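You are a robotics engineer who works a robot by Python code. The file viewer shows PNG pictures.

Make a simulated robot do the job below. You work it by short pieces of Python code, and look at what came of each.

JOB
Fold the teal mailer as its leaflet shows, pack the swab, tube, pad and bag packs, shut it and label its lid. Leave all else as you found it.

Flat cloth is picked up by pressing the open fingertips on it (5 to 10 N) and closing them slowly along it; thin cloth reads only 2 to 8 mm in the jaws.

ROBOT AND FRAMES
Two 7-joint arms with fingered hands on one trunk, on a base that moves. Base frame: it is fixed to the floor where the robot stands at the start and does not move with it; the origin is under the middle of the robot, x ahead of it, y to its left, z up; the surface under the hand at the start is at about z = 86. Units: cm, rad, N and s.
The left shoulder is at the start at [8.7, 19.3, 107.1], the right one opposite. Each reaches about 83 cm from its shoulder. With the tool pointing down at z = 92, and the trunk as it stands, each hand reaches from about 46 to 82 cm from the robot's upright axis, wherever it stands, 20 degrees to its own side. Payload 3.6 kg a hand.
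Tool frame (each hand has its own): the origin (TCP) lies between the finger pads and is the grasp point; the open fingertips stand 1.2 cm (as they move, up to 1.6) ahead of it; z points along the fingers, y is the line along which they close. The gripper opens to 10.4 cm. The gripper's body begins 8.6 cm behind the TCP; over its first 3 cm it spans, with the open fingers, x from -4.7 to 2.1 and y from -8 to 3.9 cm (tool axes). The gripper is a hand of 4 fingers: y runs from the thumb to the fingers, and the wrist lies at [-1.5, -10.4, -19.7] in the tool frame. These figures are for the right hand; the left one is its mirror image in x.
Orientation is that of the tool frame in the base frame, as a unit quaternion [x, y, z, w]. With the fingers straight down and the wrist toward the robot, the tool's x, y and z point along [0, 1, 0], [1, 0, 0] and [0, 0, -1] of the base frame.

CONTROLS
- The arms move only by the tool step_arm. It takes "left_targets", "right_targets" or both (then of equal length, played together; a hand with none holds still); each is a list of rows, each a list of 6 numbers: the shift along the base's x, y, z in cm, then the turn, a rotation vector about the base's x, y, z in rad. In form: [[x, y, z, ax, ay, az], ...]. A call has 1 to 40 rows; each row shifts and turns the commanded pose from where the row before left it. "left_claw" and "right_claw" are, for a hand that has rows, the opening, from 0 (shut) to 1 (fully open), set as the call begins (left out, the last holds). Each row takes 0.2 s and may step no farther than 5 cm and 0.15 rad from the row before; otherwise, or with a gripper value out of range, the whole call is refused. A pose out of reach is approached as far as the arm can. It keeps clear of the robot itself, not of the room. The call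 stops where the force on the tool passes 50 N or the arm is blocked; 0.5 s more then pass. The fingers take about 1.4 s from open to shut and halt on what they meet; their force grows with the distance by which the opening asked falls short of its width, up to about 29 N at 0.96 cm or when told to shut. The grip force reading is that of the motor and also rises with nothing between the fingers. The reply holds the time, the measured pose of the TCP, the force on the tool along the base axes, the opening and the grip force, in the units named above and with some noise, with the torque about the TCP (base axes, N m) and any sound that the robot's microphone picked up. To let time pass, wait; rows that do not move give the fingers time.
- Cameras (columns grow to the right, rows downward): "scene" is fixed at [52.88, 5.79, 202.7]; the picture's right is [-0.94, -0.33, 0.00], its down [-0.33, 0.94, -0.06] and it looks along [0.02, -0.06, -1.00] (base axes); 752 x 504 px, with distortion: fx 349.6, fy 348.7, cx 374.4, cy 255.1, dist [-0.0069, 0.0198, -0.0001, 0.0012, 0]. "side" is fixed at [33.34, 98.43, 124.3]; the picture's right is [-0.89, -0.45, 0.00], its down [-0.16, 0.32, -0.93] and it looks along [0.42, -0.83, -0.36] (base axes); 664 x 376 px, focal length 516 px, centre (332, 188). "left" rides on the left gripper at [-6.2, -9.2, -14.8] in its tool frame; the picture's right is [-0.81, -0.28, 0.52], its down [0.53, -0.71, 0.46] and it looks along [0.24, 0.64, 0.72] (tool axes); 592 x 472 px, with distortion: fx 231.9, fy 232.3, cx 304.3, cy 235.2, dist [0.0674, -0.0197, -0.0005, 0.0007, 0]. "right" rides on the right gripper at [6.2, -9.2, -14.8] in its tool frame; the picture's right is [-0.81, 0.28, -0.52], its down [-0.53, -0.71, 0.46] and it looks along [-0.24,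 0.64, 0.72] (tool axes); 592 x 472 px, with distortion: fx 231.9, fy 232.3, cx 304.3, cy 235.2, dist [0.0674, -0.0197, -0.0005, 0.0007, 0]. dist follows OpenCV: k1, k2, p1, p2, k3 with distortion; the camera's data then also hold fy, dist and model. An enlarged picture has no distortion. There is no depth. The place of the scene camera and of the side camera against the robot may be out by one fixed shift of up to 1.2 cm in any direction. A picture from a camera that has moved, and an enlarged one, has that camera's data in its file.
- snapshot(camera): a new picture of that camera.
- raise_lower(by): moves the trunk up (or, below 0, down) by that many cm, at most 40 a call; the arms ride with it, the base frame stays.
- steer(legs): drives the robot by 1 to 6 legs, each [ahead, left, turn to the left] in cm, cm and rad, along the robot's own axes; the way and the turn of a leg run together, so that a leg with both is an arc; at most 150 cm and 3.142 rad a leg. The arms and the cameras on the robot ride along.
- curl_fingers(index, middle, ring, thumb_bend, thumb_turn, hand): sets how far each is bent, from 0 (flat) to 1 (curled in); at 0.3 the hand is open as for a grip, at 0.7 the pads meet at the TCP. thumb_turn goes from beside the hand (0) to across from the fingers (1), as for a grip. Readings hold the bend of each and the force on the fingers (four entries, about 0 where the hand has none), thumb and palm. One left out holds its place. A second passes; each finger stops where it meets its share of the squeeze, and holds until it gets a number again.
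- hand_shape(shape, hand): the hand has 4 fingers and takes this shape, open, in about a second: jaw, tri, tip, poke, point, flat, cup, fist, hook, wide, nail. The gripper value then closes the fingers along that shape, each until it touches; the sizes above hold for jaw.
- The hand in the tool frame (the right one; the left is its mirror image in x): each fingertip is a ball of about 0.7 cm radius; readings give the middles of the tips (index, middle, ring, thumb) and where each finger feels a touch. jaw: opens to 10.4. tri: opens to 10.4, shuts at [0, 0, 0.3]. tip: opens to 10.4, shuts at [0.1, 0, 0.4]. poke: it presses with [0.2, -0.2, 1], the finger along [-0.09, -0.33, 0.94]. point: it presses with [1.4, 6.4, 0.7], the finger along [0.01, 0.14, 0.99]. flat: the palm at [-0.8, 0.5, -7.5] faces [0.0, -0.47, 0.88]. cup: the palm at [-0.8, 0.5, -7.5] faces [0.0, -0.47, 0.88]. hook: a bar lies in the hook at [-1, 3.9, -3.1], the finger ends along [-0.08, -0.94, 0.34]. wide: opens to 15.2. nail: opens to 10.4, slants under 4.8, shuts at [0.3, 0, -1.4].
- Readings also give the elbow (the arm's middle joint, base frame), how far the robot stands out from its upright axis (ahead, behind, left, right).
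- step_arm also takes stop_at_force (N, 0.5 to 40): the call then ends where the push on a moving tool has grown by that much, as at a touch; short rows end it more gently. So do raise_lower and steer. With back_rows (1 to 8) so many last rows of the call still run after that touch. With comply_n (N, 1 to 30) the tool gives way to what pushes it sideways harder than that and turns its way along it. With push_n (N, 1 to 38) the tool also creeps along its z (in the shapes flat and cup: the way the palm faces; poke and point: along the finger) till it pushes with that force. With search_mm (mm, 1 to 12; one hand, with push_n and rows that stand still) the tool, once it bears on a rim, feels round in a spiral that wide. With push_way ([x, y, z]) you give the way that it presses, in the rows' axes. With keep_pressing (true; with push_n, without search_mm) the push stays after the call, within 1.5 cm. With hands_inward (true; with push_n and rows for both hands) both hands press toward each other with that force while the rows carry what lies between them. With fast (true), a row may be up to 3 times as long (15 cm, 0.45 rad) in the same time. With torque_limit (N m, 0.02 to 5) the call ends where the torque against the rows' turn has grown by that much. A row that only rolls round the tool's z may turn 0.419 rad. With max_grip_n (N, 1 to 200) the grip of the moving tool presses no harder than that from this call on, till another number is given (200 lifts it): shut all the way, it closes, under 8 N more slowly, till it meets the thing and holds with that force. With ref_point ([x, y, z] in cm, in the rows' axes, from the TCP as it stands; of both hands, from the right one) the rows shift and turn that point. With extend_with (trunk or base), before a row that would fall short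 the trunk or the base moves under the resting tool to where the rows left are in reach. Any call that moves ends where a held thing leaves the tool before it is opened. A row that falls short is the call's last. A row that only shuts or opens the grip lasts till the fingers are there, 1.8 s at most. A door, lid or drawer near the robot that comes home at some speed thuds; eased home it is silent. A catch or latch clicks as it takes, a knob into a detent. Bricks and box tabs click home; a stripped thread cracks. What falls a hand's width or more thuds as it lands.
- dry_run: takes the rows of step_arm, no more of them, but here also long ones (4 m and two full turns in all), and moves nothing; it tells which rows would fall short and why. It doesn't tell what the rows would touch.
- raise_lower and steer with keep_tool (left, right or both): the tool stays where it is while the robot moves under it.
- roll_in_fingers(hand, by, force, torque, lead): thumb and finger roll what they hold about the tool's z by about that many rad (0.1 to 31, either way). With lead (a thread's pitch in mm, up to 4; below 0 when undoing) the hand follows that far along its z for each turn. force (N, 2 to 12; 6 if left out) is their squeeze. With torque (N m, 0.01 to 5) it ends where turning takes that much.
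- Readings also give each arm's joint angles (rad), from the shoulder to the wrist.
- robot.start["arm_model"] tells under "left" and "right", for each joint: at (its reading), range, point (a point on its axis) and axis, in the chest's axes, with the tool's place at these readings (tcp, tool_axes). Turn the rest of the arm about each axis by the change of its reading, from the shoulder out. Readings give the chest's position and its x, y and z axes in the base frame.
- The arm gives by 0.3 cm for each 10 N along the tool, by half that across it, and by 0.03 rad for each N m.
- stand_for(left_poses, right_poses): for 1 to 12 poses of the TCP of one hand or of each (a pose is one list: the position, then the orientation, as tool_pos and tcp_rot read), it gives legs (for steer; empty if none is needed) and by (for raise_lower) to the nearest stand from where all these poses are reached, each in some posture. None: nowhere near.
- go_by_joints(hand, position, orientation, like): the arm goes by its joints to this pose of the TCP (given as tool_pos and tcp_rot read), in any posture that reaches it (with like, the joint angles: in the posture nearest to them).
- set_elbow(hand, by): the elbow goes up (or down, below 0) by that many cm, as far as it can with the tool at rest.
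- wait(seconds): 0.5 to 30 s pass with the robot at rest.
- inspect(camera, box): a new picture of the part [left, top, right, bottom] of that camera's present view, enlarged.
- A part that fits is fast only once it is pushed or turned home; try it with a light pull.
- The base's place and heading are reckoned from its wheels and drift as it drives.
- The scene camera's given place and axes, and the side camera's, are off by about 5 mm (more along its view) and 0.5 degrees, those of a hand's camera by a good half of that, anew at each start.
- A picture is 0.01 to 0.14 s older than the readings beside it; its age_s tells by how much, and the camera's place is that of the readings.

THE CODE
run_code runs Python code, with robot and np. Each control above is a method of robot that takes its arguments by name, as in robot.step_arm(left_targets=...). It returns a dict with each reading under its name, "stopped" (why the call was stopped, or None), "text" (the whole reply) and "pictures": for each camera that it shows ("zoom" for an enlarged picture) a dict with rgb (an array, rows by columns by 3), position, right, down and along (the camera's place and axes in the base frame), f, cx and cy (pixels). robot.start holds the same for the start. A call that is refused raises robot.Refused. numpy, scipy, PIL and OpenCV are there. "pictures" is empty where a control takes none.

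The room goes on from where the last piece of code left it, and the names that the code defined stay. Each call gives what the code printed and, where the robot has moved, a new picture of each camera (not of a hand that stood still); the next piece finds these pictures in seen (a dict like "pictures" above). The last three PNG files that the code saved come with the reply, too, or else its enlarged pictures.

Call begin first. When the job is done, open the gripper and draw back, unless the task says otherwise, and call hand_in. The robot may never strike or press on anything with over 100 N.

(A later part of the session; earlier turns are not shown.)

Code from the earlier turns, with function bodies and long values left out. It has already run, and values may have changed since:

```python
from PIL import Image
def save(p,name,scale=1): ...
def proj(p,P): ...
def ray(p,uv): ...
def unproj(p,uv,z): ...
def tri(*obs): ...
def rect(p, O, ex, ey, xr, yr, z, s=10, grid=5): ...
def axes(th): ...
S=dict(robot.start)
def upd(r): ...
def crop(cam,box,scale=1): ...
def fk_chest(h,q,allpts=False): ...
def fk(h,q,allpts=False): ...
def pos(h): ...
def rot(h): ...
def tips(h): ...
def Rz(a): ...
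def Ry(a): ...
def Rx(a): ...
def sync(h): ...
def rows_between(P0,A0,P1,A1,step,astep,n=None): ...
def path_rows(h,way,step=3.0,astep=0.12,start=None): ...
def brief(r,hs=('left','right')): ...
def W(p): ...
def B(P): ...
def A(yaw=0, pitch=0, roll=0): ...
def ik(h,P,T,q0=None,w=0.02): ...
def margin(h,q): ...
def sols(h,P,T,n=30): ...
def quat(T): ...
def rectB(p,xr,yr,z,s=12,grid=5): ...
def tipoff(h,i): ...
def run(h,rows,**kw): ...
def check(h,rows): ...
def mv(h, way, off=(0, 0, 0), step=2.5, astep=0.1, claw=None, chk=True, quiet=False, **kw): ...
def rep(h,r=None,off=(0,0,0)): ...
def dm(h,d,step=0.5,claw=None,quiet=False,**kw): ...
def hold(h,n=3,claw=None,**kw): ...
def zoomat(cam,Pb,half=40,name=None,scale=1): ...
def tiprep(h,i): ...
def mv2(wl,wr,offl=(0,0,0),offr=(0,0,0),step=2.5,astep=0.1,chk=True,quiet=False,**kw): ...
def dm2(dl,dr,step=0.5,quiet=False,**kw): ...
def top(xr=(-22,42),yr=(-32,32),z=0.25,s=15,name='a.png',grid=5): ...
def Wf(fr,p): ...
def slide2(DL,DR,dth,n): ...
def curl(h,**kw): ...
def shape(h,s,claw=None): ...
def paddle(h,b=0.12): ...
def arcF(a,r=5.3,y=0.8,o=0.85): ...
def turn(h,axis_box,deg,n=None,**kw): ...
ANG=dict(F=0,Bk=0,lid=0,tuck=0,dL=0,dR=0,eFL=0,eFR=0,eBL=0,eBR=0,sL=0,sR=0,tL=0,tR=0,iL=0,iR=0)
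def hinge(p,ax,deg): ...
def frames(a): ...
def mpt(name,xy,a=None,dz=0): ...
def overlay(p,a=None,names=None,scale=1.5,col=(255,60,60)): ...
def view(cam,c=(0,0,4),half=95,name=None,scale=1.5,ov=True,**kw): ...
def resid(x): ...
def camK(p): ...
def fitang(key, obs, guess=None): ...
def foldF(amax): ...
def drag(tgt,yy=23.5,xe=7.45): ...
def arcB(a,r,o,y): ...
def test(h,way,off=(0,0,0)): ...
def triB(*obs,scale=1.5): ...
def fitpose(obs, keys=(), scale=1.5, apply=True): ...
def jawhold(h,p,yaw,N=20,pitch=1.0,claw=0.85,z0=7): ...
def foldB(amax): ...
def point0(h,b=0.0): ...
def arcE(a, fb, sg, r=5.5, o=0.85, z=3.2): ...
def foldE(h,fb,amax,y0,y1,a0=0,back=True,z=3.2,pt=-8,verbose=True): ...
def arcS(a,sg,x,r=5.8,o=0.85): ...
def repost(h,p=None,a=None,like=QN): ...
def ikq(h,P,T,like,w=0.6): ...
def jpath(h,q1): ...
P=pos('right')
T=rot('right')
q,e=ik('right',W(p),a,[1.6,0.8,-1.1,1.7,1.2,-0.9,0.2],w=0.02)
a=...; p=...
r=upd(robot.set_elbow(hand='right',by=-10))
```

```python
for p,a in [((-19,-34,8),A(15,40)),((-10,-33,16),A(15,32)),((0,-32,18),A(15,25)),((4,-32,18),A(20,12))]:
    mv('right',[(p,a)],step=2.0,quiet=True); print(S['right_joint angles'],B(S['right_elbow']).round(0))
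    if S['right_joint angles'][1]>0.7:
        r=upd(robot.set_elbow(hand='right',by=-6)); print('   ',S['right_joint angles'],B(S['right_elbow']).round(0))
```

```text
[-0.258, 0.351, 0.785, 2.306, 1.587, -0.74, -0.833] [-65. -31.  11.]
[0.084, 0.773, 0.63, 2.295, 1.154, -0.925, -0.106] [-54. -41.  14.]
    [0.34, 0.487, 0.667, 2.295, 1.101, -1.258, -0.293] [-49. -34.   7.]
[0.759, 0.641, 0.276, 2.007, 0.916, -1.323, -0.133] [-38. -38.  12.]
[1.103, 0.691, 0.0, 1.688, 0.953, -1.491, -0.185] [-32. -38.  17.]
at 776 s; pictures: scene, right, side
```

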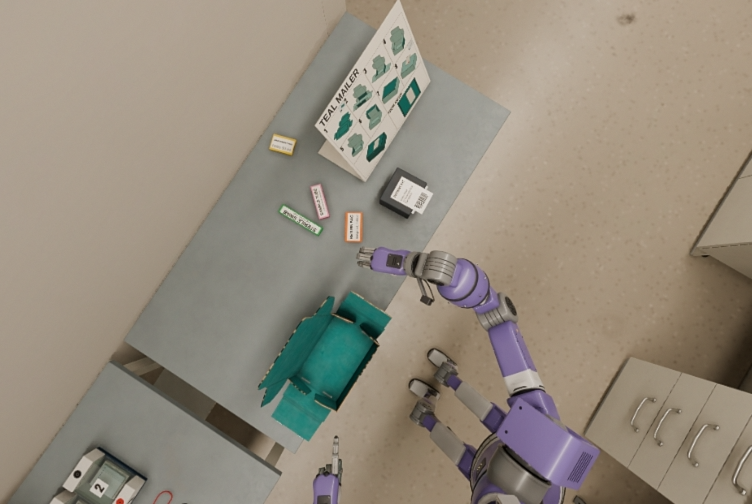

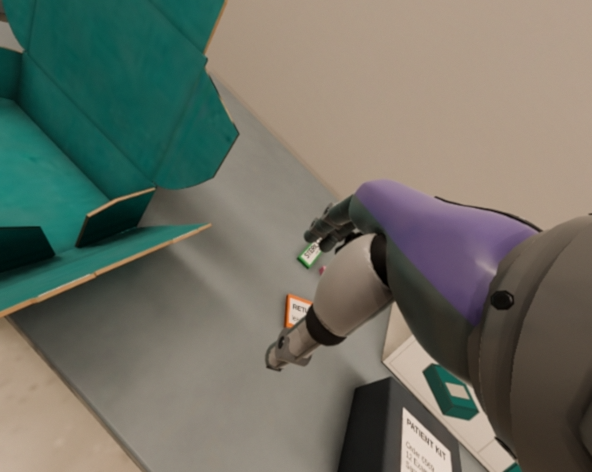

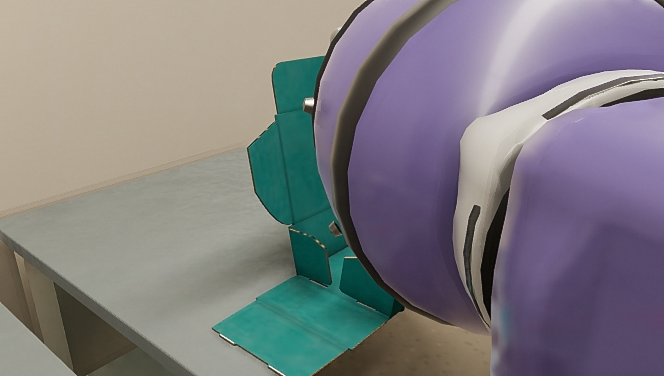

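```python
r=upd(robot.set_elbow(hand='right',by=8)); print(S['right_joint angles'],B(S['right_elbow']).round(0))
mv('right',[((0,-20,19),A(40,1)),((-0.5,-4,16),None),((-0.5,0,13),None)],step=1.8,quiet=True)
print(S['right_joint angles'],B(S['right_elbow']).round(0))
jawhold('right',(-0.5,0),40,N=18)
ol=tipoff('left',0)
way=[((-12,22,10),A(-40,30)),((-14,21,5),A(-32,50)),((-12,20,-1.8),None),((-9,17.8,-1.8),None)]
mv('left',way,off=ol,step=1.2); print(S['left_joint angles'],B(S['left_elbow']).round(0),B(tips('left')).round(1))
zB=view('scene',(-3,10,2),55,'b.png'); zA=view('side',(-4,14,1),80,'a.png')
```

```text
[1.236, 1.054, -0.468, 1.691, 1.234, -1.136, 0.01] [-35. -45.  24.]
[1.457, 0.44, -0.897, 1.801, 0.897, -1.422, 0.339] [-22. -30.  21.]
  right pt [-0.37  0.06  1.29] F [-0.5 -3.2 15.1] ff [0.0, 7.2, 0.0, 0.0, 8.7, 0.0] w 8.76 
    [[4.3, 2.5, 1.0], [-4.3, -3.4, 0.9]]
  left pt [-8.86 17.81 -1.9 ] F [-0.4  0.4 -0.2] ff [0.0, 0.0, 0.1, 0.0, 0.0, 0.0] w 5.05 
[0.098, 0.223, 0.213, 1.573, 2.068, -0.791, -1.913] [-56.  28.   5.] [[ -8.9  17.8  -1.9]
 [-15.3  24.6  -7.6]
 [-15.2  26.2  -7.5]
 [-12.9  19.6  -6.7]]
at 798 s; pictures: scene, right, left, side, b.png, a.png
```

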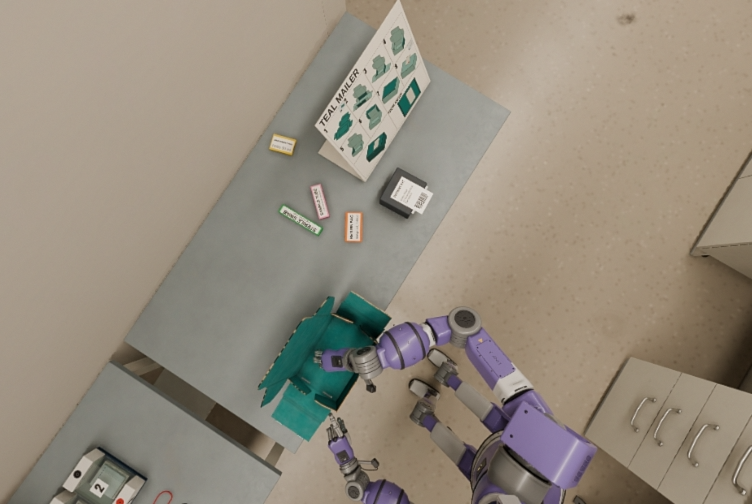

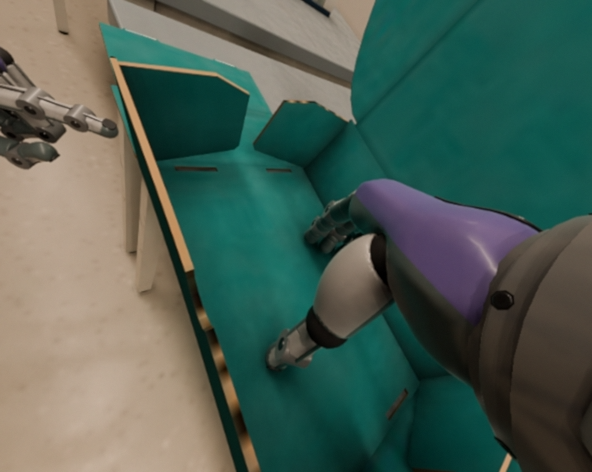

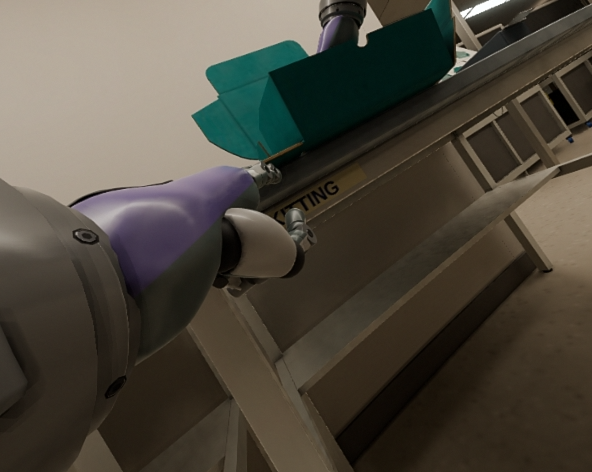

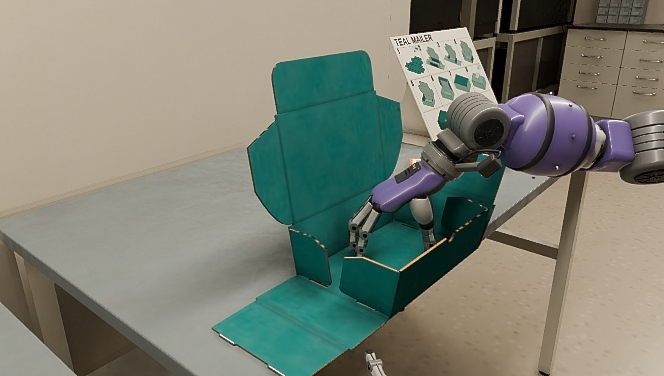

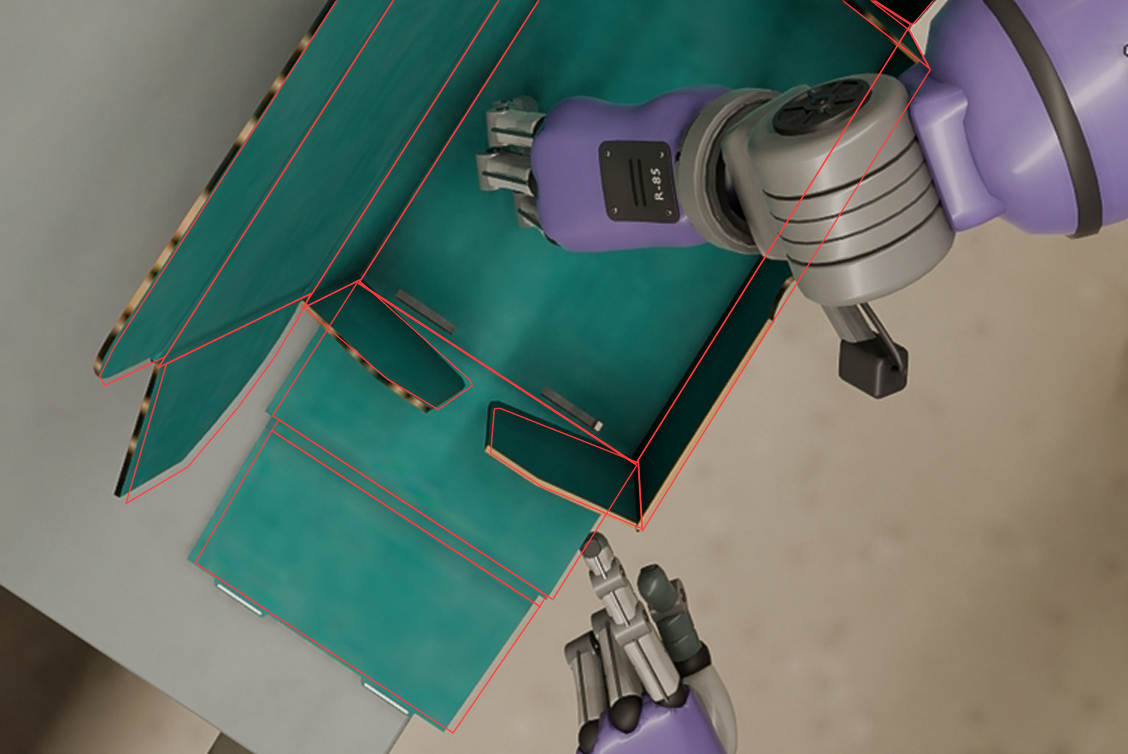

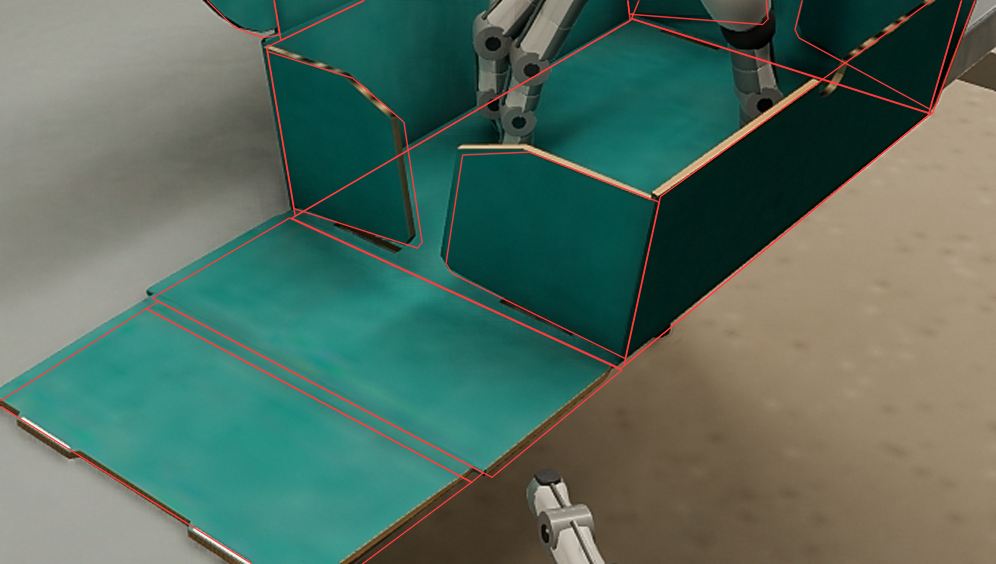

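```python
fitpose([(zB,'iL',(7.3,27.27),(190,558)),(zB,'iL',(-7.3,27.27),(444,730)),(zB,'floor',(4.15,11.65),(426,311)),(zB,'floor',(-4.15,11.65),(572,409))])
print(triB((zB,(596,547)),(zA,(546,491))),B(tips('left')[0]).round(2))
mv('left',[((-6.9,17.8,-1.6),None)],off=ol,step=0.4,stop_at_force=2.5)
for a,x in [(8,-6.9),(20,-6.8),(32,-6.5),(45,-6.3),(58,-6.2),(70,-6.2),(80,-6.2),(87,-6.2)]:
    r=mv('left',[(arcS(a,1,x,r=5.6),None)],off=ol,step=0.4,quiet=True,chk=False,stop_at_force=8); print(a,end=''); tiprep('left',0)
    if r['stopped']: print(r['stopped']); break
ANG['sL']=85
zB=view('scene',(-1,8,6),55,'b.png'); zA=view('side',(-1,8,6),100,'a.png'); zC=view('right',(-1,12,6),150,'c.png')
```

```text
shift [ 0.11  0.02 -0.54] {} res [-1. -1.  1. -0.  1.  1. -0. -0.]
in table frame [-0.46 -0.89  0.  ] -0.29
(array([-8.77, 17.11, -1.67]), [0.08, 0.08]) [-9.13 17.71 -1.9 ]
  left pt [-6.91 17.95 -1.58] F [0.1 0.  0.7] ff [0.0, 0.0, 0.0, 0.0, 0.1, 0.0] w 5.05 
8   tip [-6.79 17.79 -0.18] F [-0.4  0.6 -2.1] ff [1.7, 0.0, 0.0, 0.1, 0.1, 0.0]
20   tip [-6.4  18.34  1.71] F [-0.1 -0.6 -4.2] ff [3.0, 0.0, 0.0, 0.0, 0.0, 0.0]
32   tip [-6.09 18.2   1.52] F [-0.6  0.9 -0.1] ff [0.9, 0.0, 0.0, 0.1, 0.0, 0.0]
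45   tip [-5.85 17.32  3.08] F [ 0.7  1.7 -0.2] ff [2.2, 0.1, 0.1, 0.0, 0.0, 0.0]
58   tip [-5.82 16.2   3.68] F [ 1.2  2.4 -0.7] ff [2.6, 0.0, 0.0, 0.0, 0.0, 0.1]
70   tip [-6.21 14.92  4.16] F [-0.2  3.1 -2.1] ff [2.7, 0.0, 0.1, 0.0, 0.0, 0.0]
80   tip [-5.75 14.14  5.03] F [ 0.7  1.  -0.5] ff [2.0, 0.1, 0.0, 0.0, 0.0, 0.0]
87   tip [-5.66 14.48  6.74] F [-0.8  1.3  0. ] ff [1.3, 0.0, 0.0, 0.0, 0.1, 0.0]
at 810 s; pictures: scene, left, side, b.png, a.png, c.png
```

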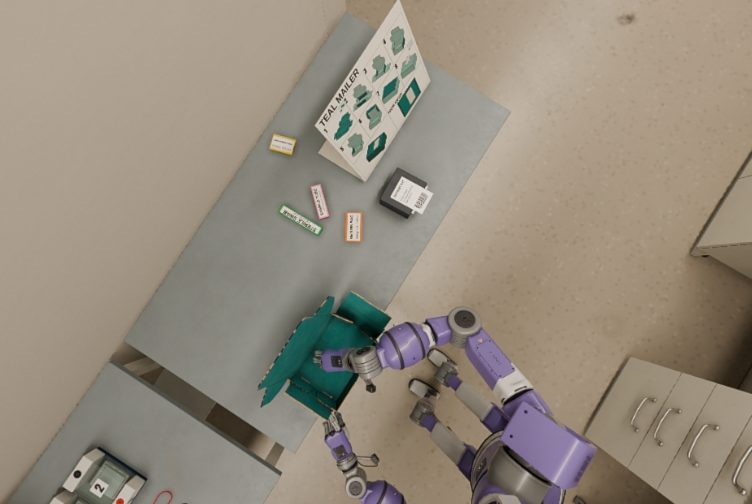

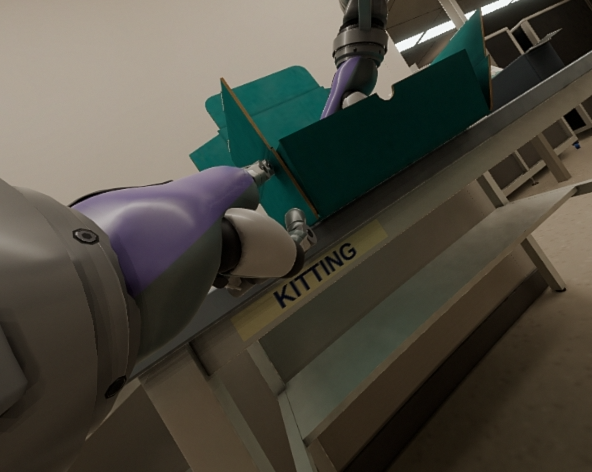

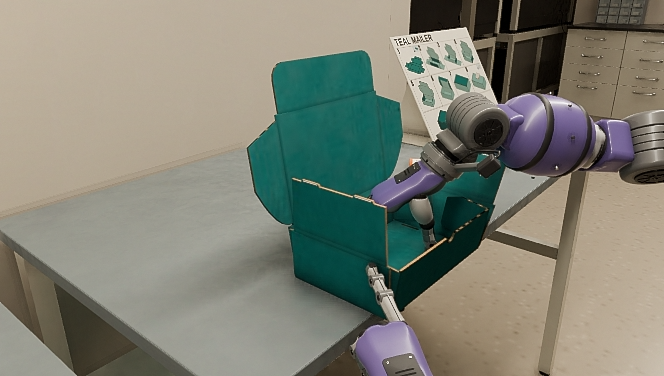

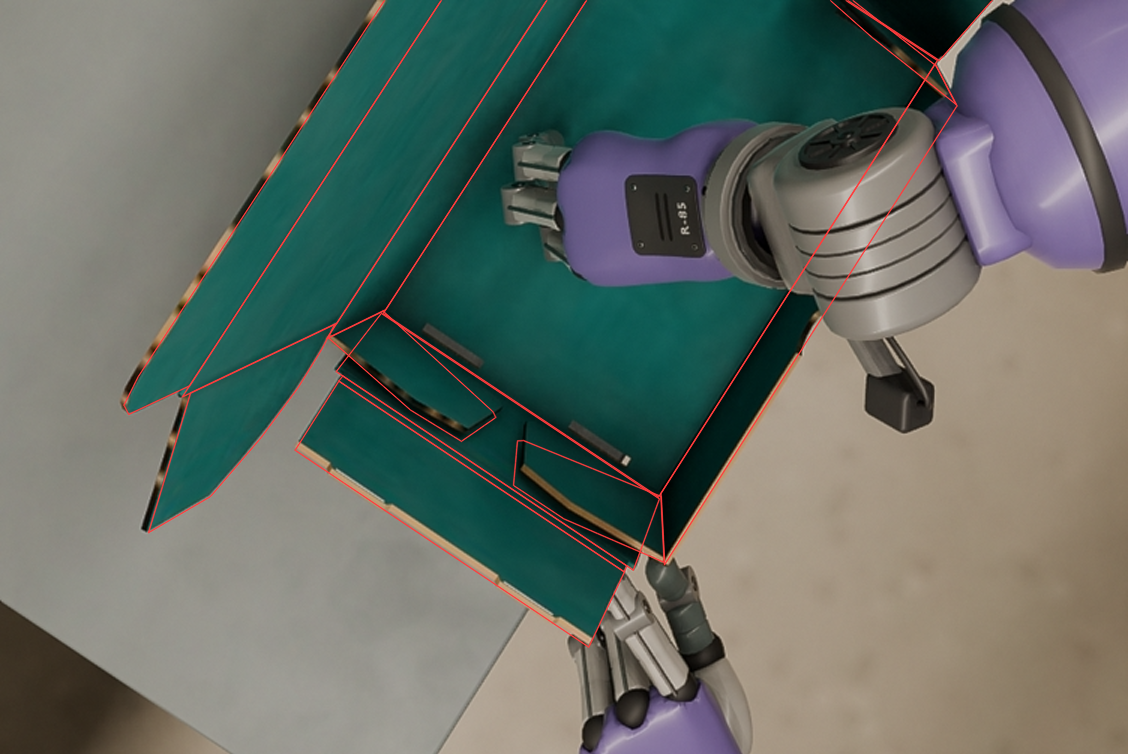

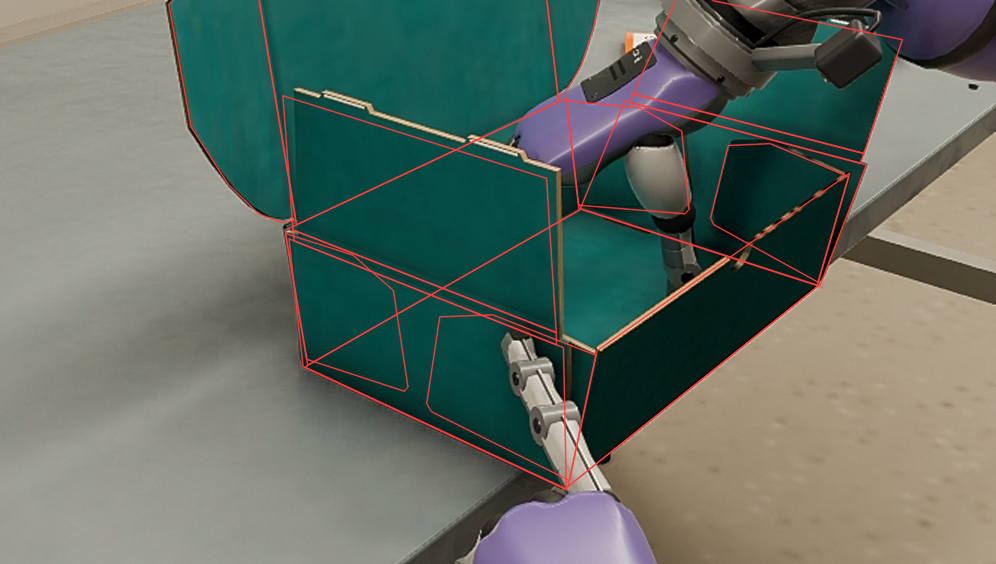

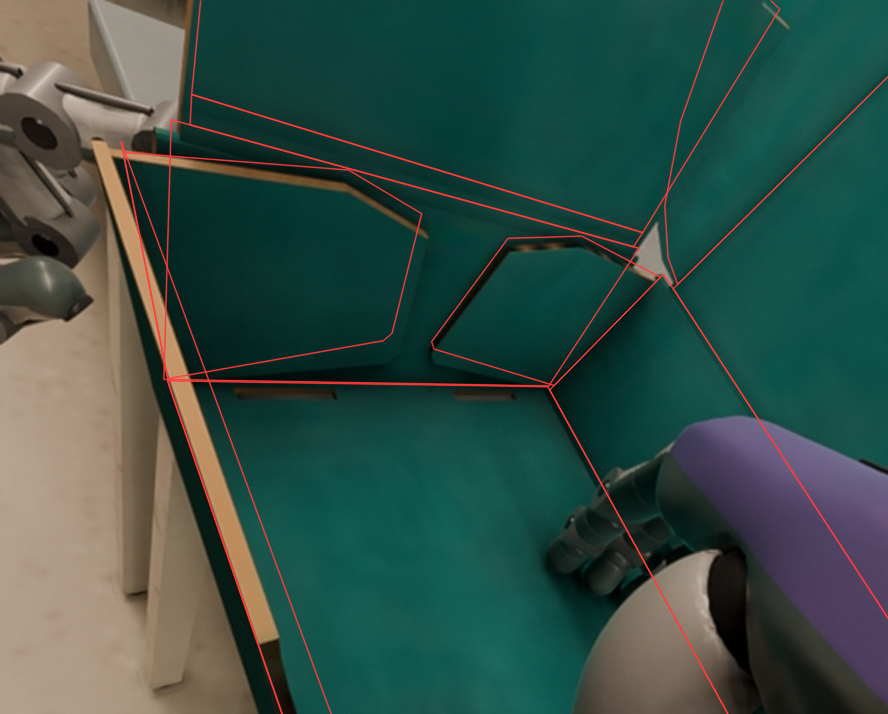

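```python
mv('left',[((-6.5,16,6),None),((-7.5,18,5),None),((-12,19,6),None),((-12.5,8,6.0),A(-30,40))],off=ol,step=0.9,quiet=True)
r=mv('left',[((-8.5,8,5.8),None)],off=ol,step=0.3,stop_at_force=2.5); tiprep('left',0); hold('left',2)
zA=view('side',(-4,8,4),75,'c.png')
mv('left',[((-11.5,8,5.8),None)],off=ol,step=0.3,quiet=True)
ANG.update(sL=55,F=88)
zB=view('scene',(-1,4,6),60,'b.png'); zA=view('side',(-1,8,6),100,'a.png')
```

```text
left pt [-8.8   8.03  5.91] F [-1.1 -1.6  0.5] ff [0.7, 0.1, 0.0, 0.0, 0.0, 0.0] w 5.67 STOP: stopped in row 14 (left hand): the force on the tool changed by as much as was asked; the commanded pose now lies on the row's line, as far along as the tool got
   tip [-8.72  8.06  6.91] F [-1.1 -1.6  0.5] ff [0.7, 0.1, 0.0, 0.0, 0.0, 0.0]
at 823 s; pictures: scene, left, side, c.png, b.png, a.png
```

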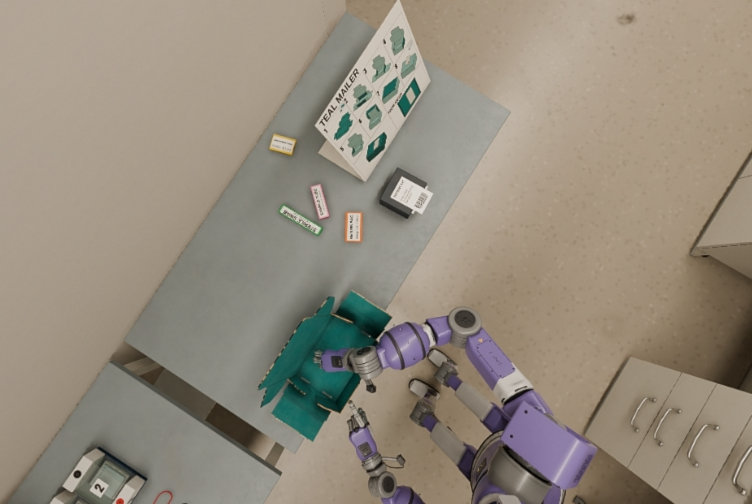

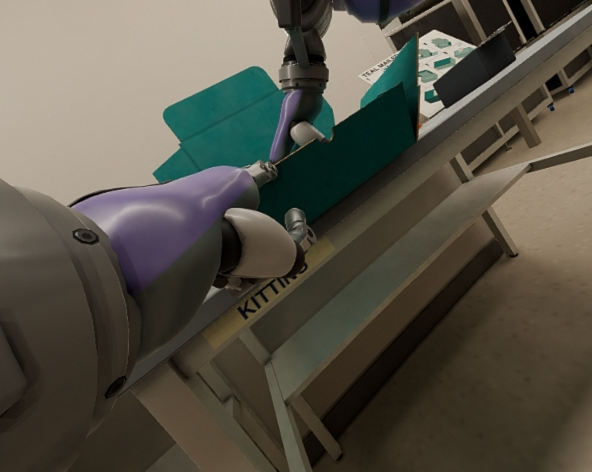

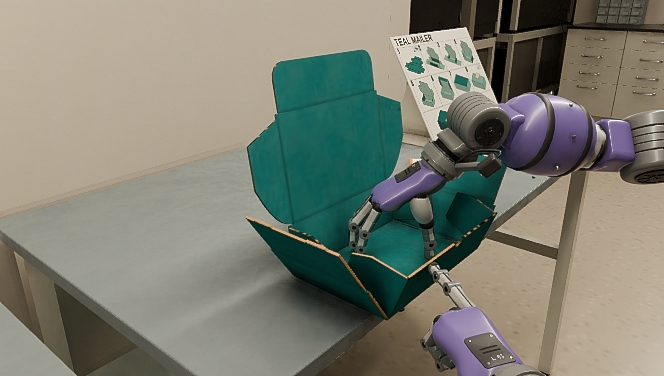

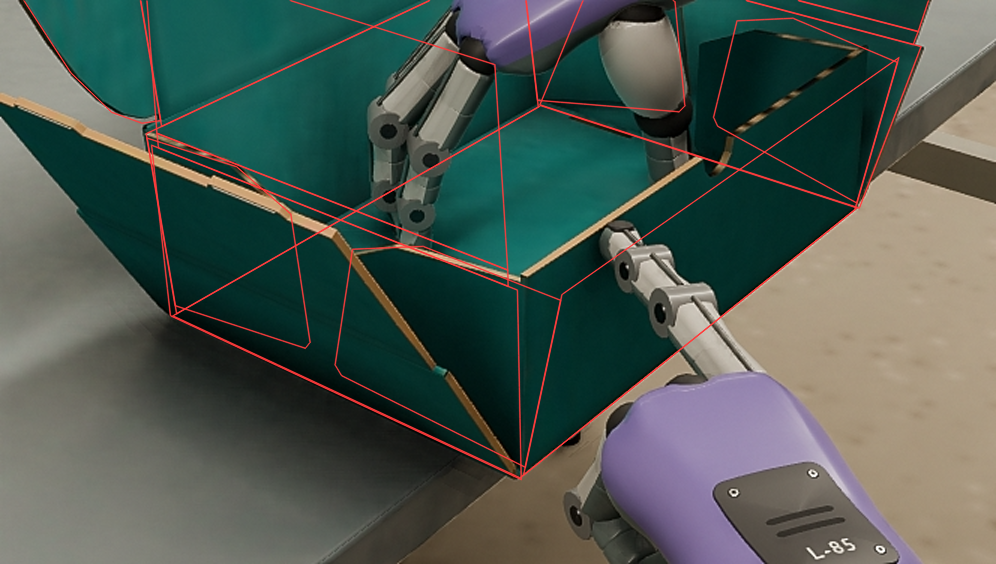

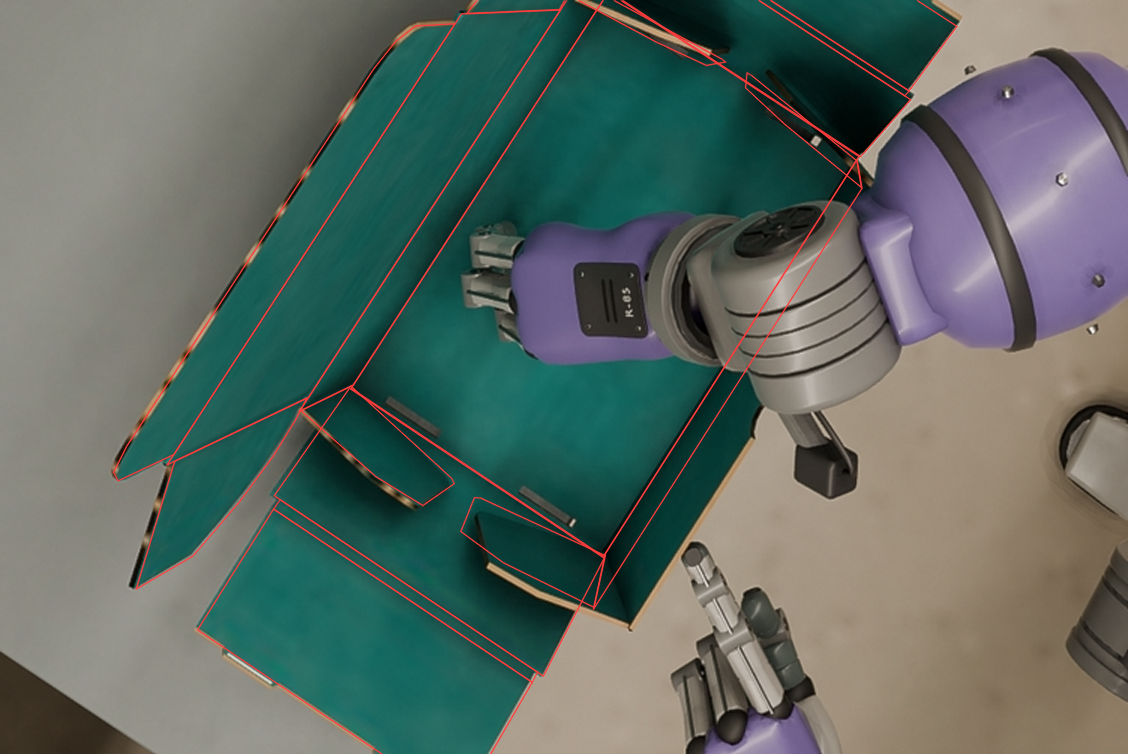

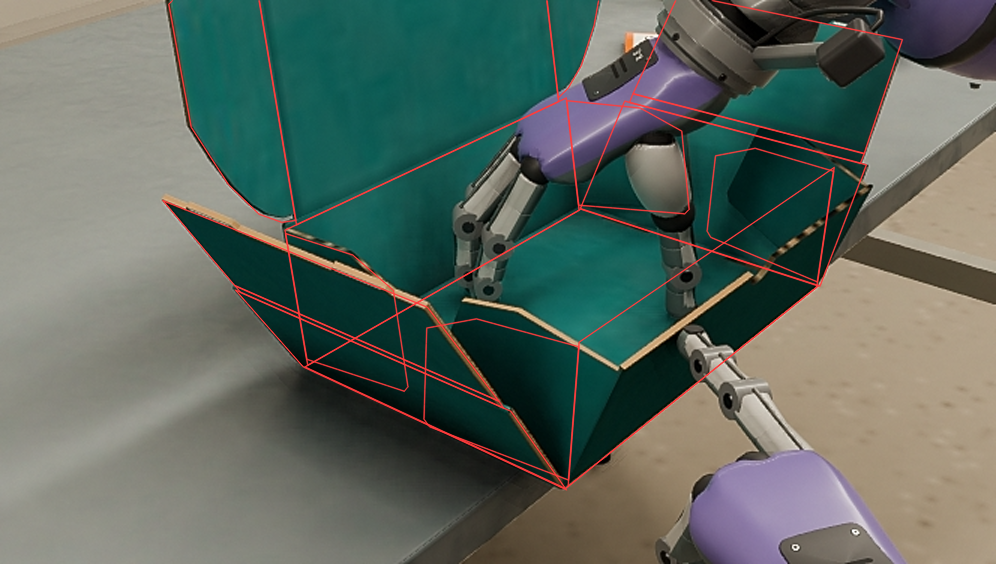

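```python
def measure(zA,zB,items):
    pass
mv('left',[((-14,8,5.0),None)],off=ol,step=0.5,quiet=True)
ims=[]
ANG['F']=72
for i in range(2):
    z=zoomat('side',(-5,10,4),50); ims.append(overlay(z,scale=1.0,names=['F','eFL'])); upd(robot.wait(seconds=10))
r=mv('left',[((-8.7,8,4.8),None)],off=ol,step=0.3); tiprep('left',0)
z=zoomat('side',(-5,10,4),50); ims.append(overlay(z,scale=1.0,names=['F','eFL']))
for i in range(3):
    upd(robot.wait(seconds=8)); tiprep('left',0)
for x in(-9.2,-9.7,-10.2,-10.7,-11.2):
    mv('left',[((x,8,4.8),None)],off=ol,step=0.1,quiet=True); tiprep('left',0)
mv('left',[((-14,8,4.8),None)],off=ol,step=0.5,quiet=True)
z=zoomat('side',(-5,10,4),50); ims.append(overlay(z,scale=1.0,names=['F','eFL']))
Image.fromarray(np.vstack([np.hstack(ims[:2]),np.hstack(ims[2:])])).save('a.png')
```

```text
left pt [-8.65  8.08  4.95] F [-0.3  0.4  0. ] ff [0.5, 0.1, 0.1, 0.1, 0.1, 0.0] w 5.29 
   tip [-8.52  8.01  5.34] F [-0.3  0.4  0. ] ff [0.5, 0.1, 0.1, 0.1, 0.1, 0.0]
   tip [-8.66  8.1   5.06] F [0.  0.3 0.4] ff [0.0, 0.0, 0.1, 0.0, 0.1, 0.0]
   tip [-8.56  8.14  4.97] F [-0.2 -0.1  0.1] ff [0.0, 0.0, 0.1, 0.0, 0.1, 0.0]
   tip [-8.57  8.14  4.98] F [-0.7 -0.1 -0.6] ff [0.0, 0.1, 0.1, 0.0, 0.1, 0.0]
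   tip [-9.12  8.05  4.71] F [ 0.2  0.  -0.1] ff [0.0, 0.0, 0.1, 0.0, 0.0, 0.0]
   tip [-9.64  8.04  4.71] F [-0.4 -0.6 -0.9] ff [0.1, 0.0, 0.1, 0.1, 0.0, 0.0]
   tip [-10.2    8.05   4.79] F [-0.   0.2 -0.2] ff [0.1, 0.0, 0.0, 0.0, 0.1, 0.1]
   tip [-10.56   8.01   4.9 ] F [1.  0.5 0.7] ff [0.1, 0.0, 0.1, 0.0, 0.0, 0.0]
   tip [-11.11   8.1    4.91] F [ 0.3 -0.8  0. ] ff [0.1, 0.0, 0.0, 0.1, 0.1, 0.1]
at 882 s; pictures: scene, left, side, a.png
```

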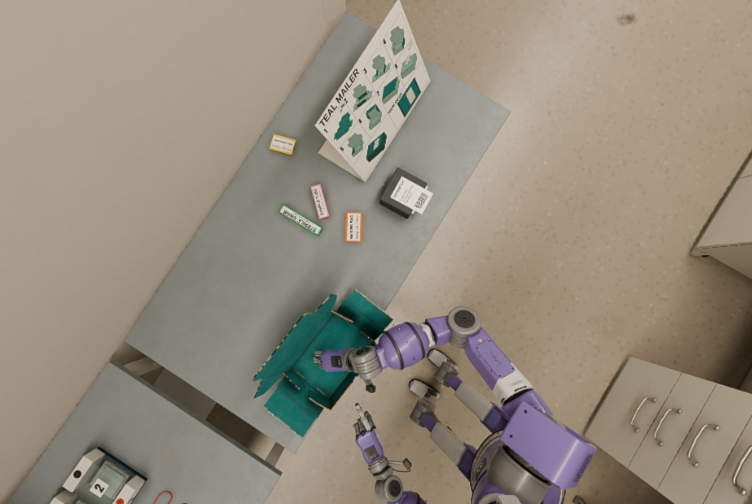

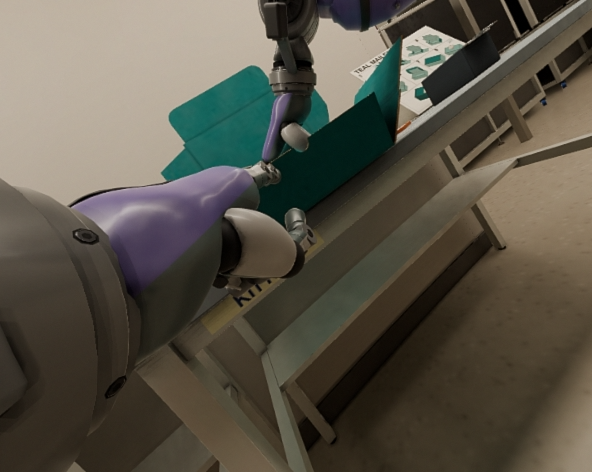

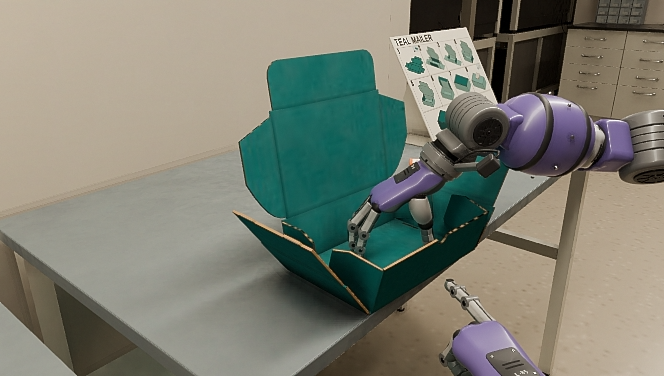

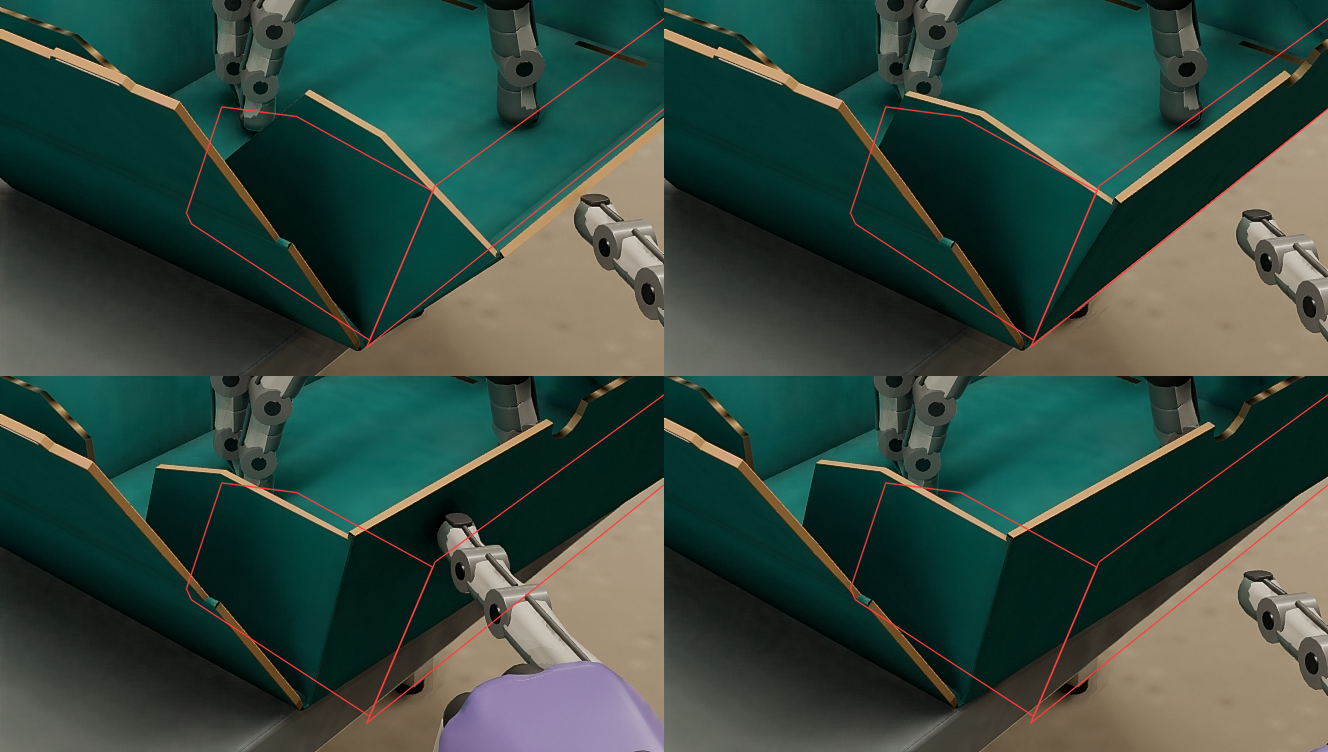

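```python
r=hold('right',3); rep('right'); print(B(tips('right')).round(2)); print([l for l in r['text'].split('\n') if 'touch' in l or 'chest pos' in l or 'trunk' in l])
zB=view('scene',(0,0,4),80,'b.png'); zA=view('side',(-1,4,6),110,'a.png'); zC=view('right',(0,4,2),200,'c.png')
```

```text
right pt [-0.31  0.12  1.38] F [-0.6  0.8  2.6] ff [0.0, 0.1, 0.0, 0.1, 1.7, 0.1] w 8.84 
[[ 3.16  3.96  1.07]
 [ 4.23  2.68  1.16]
 [ 5.37  1.54  1.49]
 [-4.24 -3.37  0.99]]
['right_touch: [-, -, -, [0.13, -5.44, 1.03]]', 'trunk travel left (down, up): [-43.4, 10.2]', 'chest position: [7.35, 46.68, 121.15]']
at 883 s; pictures: scene, side, b.png, a.png, c.png
```

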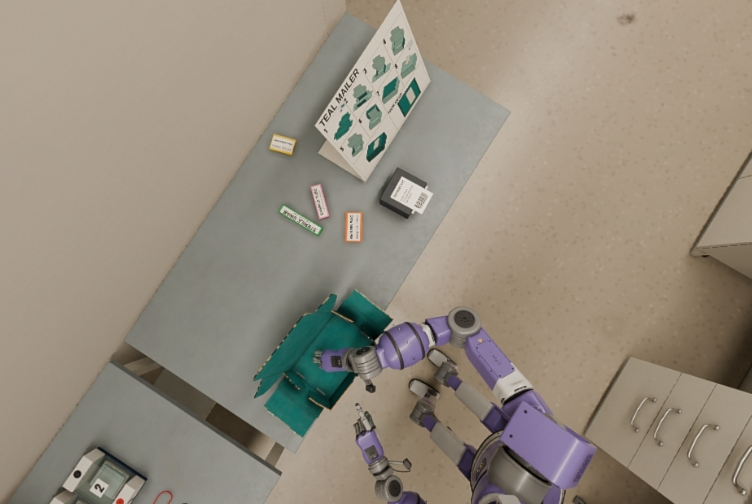

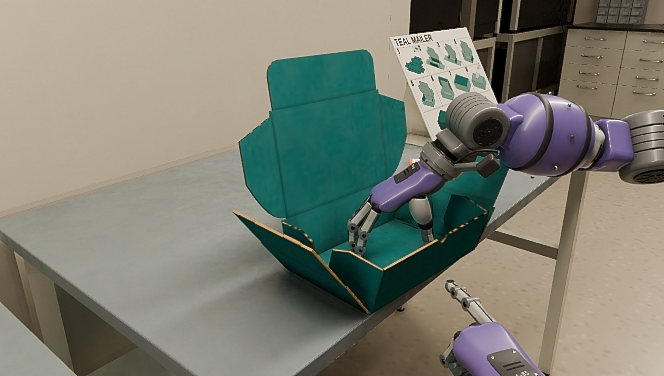

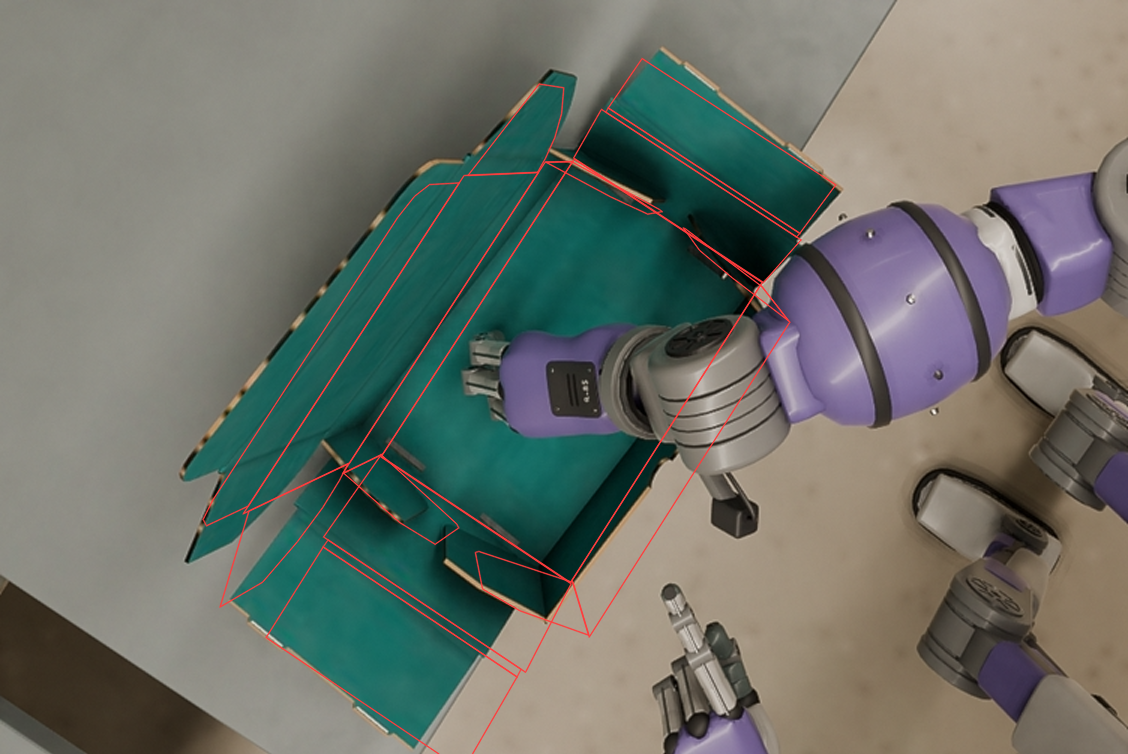

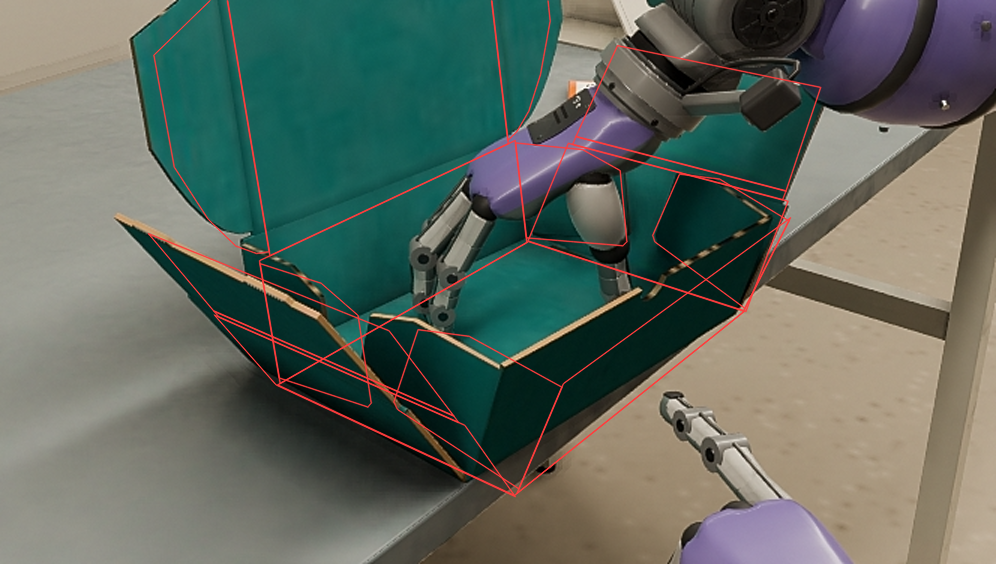

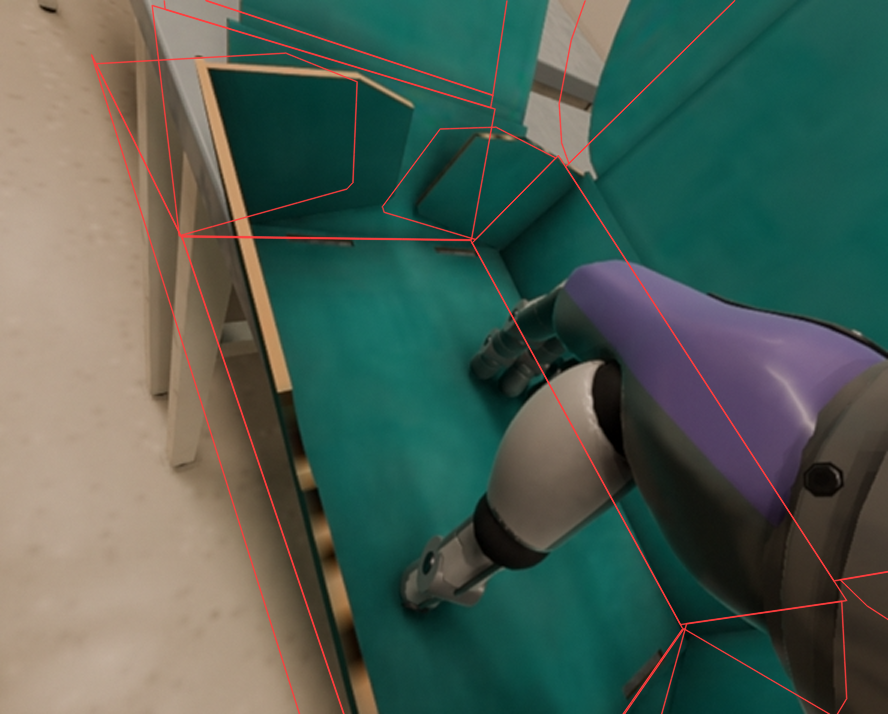

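```python
fitpose([(zB,'floor',(4.15,11.65),(406,455)),(zB,'floor',(-4.15,11.65),(500,528)),(zA,'sL',(-7.95,12.25),(468,478)),(zB,'iR',(7.3,-27.27),(661,49)),(zB,'iR',(-7.3,-27.27),(843,189)),(zB,'iL',(7.3,27.27),(230,601)),(zB,'iL',(-7.3,27.27),(416,747)),(zA,'iL',(7.3,27.27),(116,216)),(zA,'iL',(-7.3,27.27),(322,316)),
 (zB,'F',(-15.12,12),(546,622)),(zA,'F',(-15.12,12),(501,365)),(zB,'Bk',(15.07,12),(322,442)),(zA,'Bk',(15.07,12),(243,237)),(zB,'eFL',(-13.3,19.4),(445,562)),(zA,'eFL',(-13.3,19.4),(371,317)),(zB,'eBL',(13.3,19.4),(403,523))],keys=('sL','sR','F','Bk','eFL','eBL'))
Image.fromarray(overlay(zB)).save('b.png'); Image.fromarray(overlay(zA)).save('a.png')
```

```text
shift [ 1.31 -0.17 -4.95] {'sL': np.float64(53.9), 'sR': np.float64(49.6), 'F': np.float64(76.1), 'Bk': np.float64(80.3), 'eFL': np.float64(81.6), 'eBL': np.float64(82.0)} res [ 1. -2.  0.  0.  0.  4. -1. -2. -1.  0.  1. -2. -1.  1.  0. -1. -2. -0.
  0. -1.  2. -0. -0. -1. -0.  6.  0. -1. -1.  1.  0.  0.]
in table frame [ 0.84 -1.06  0.  ] -5.25
at 883 s; pictures: b.png, a.png
```

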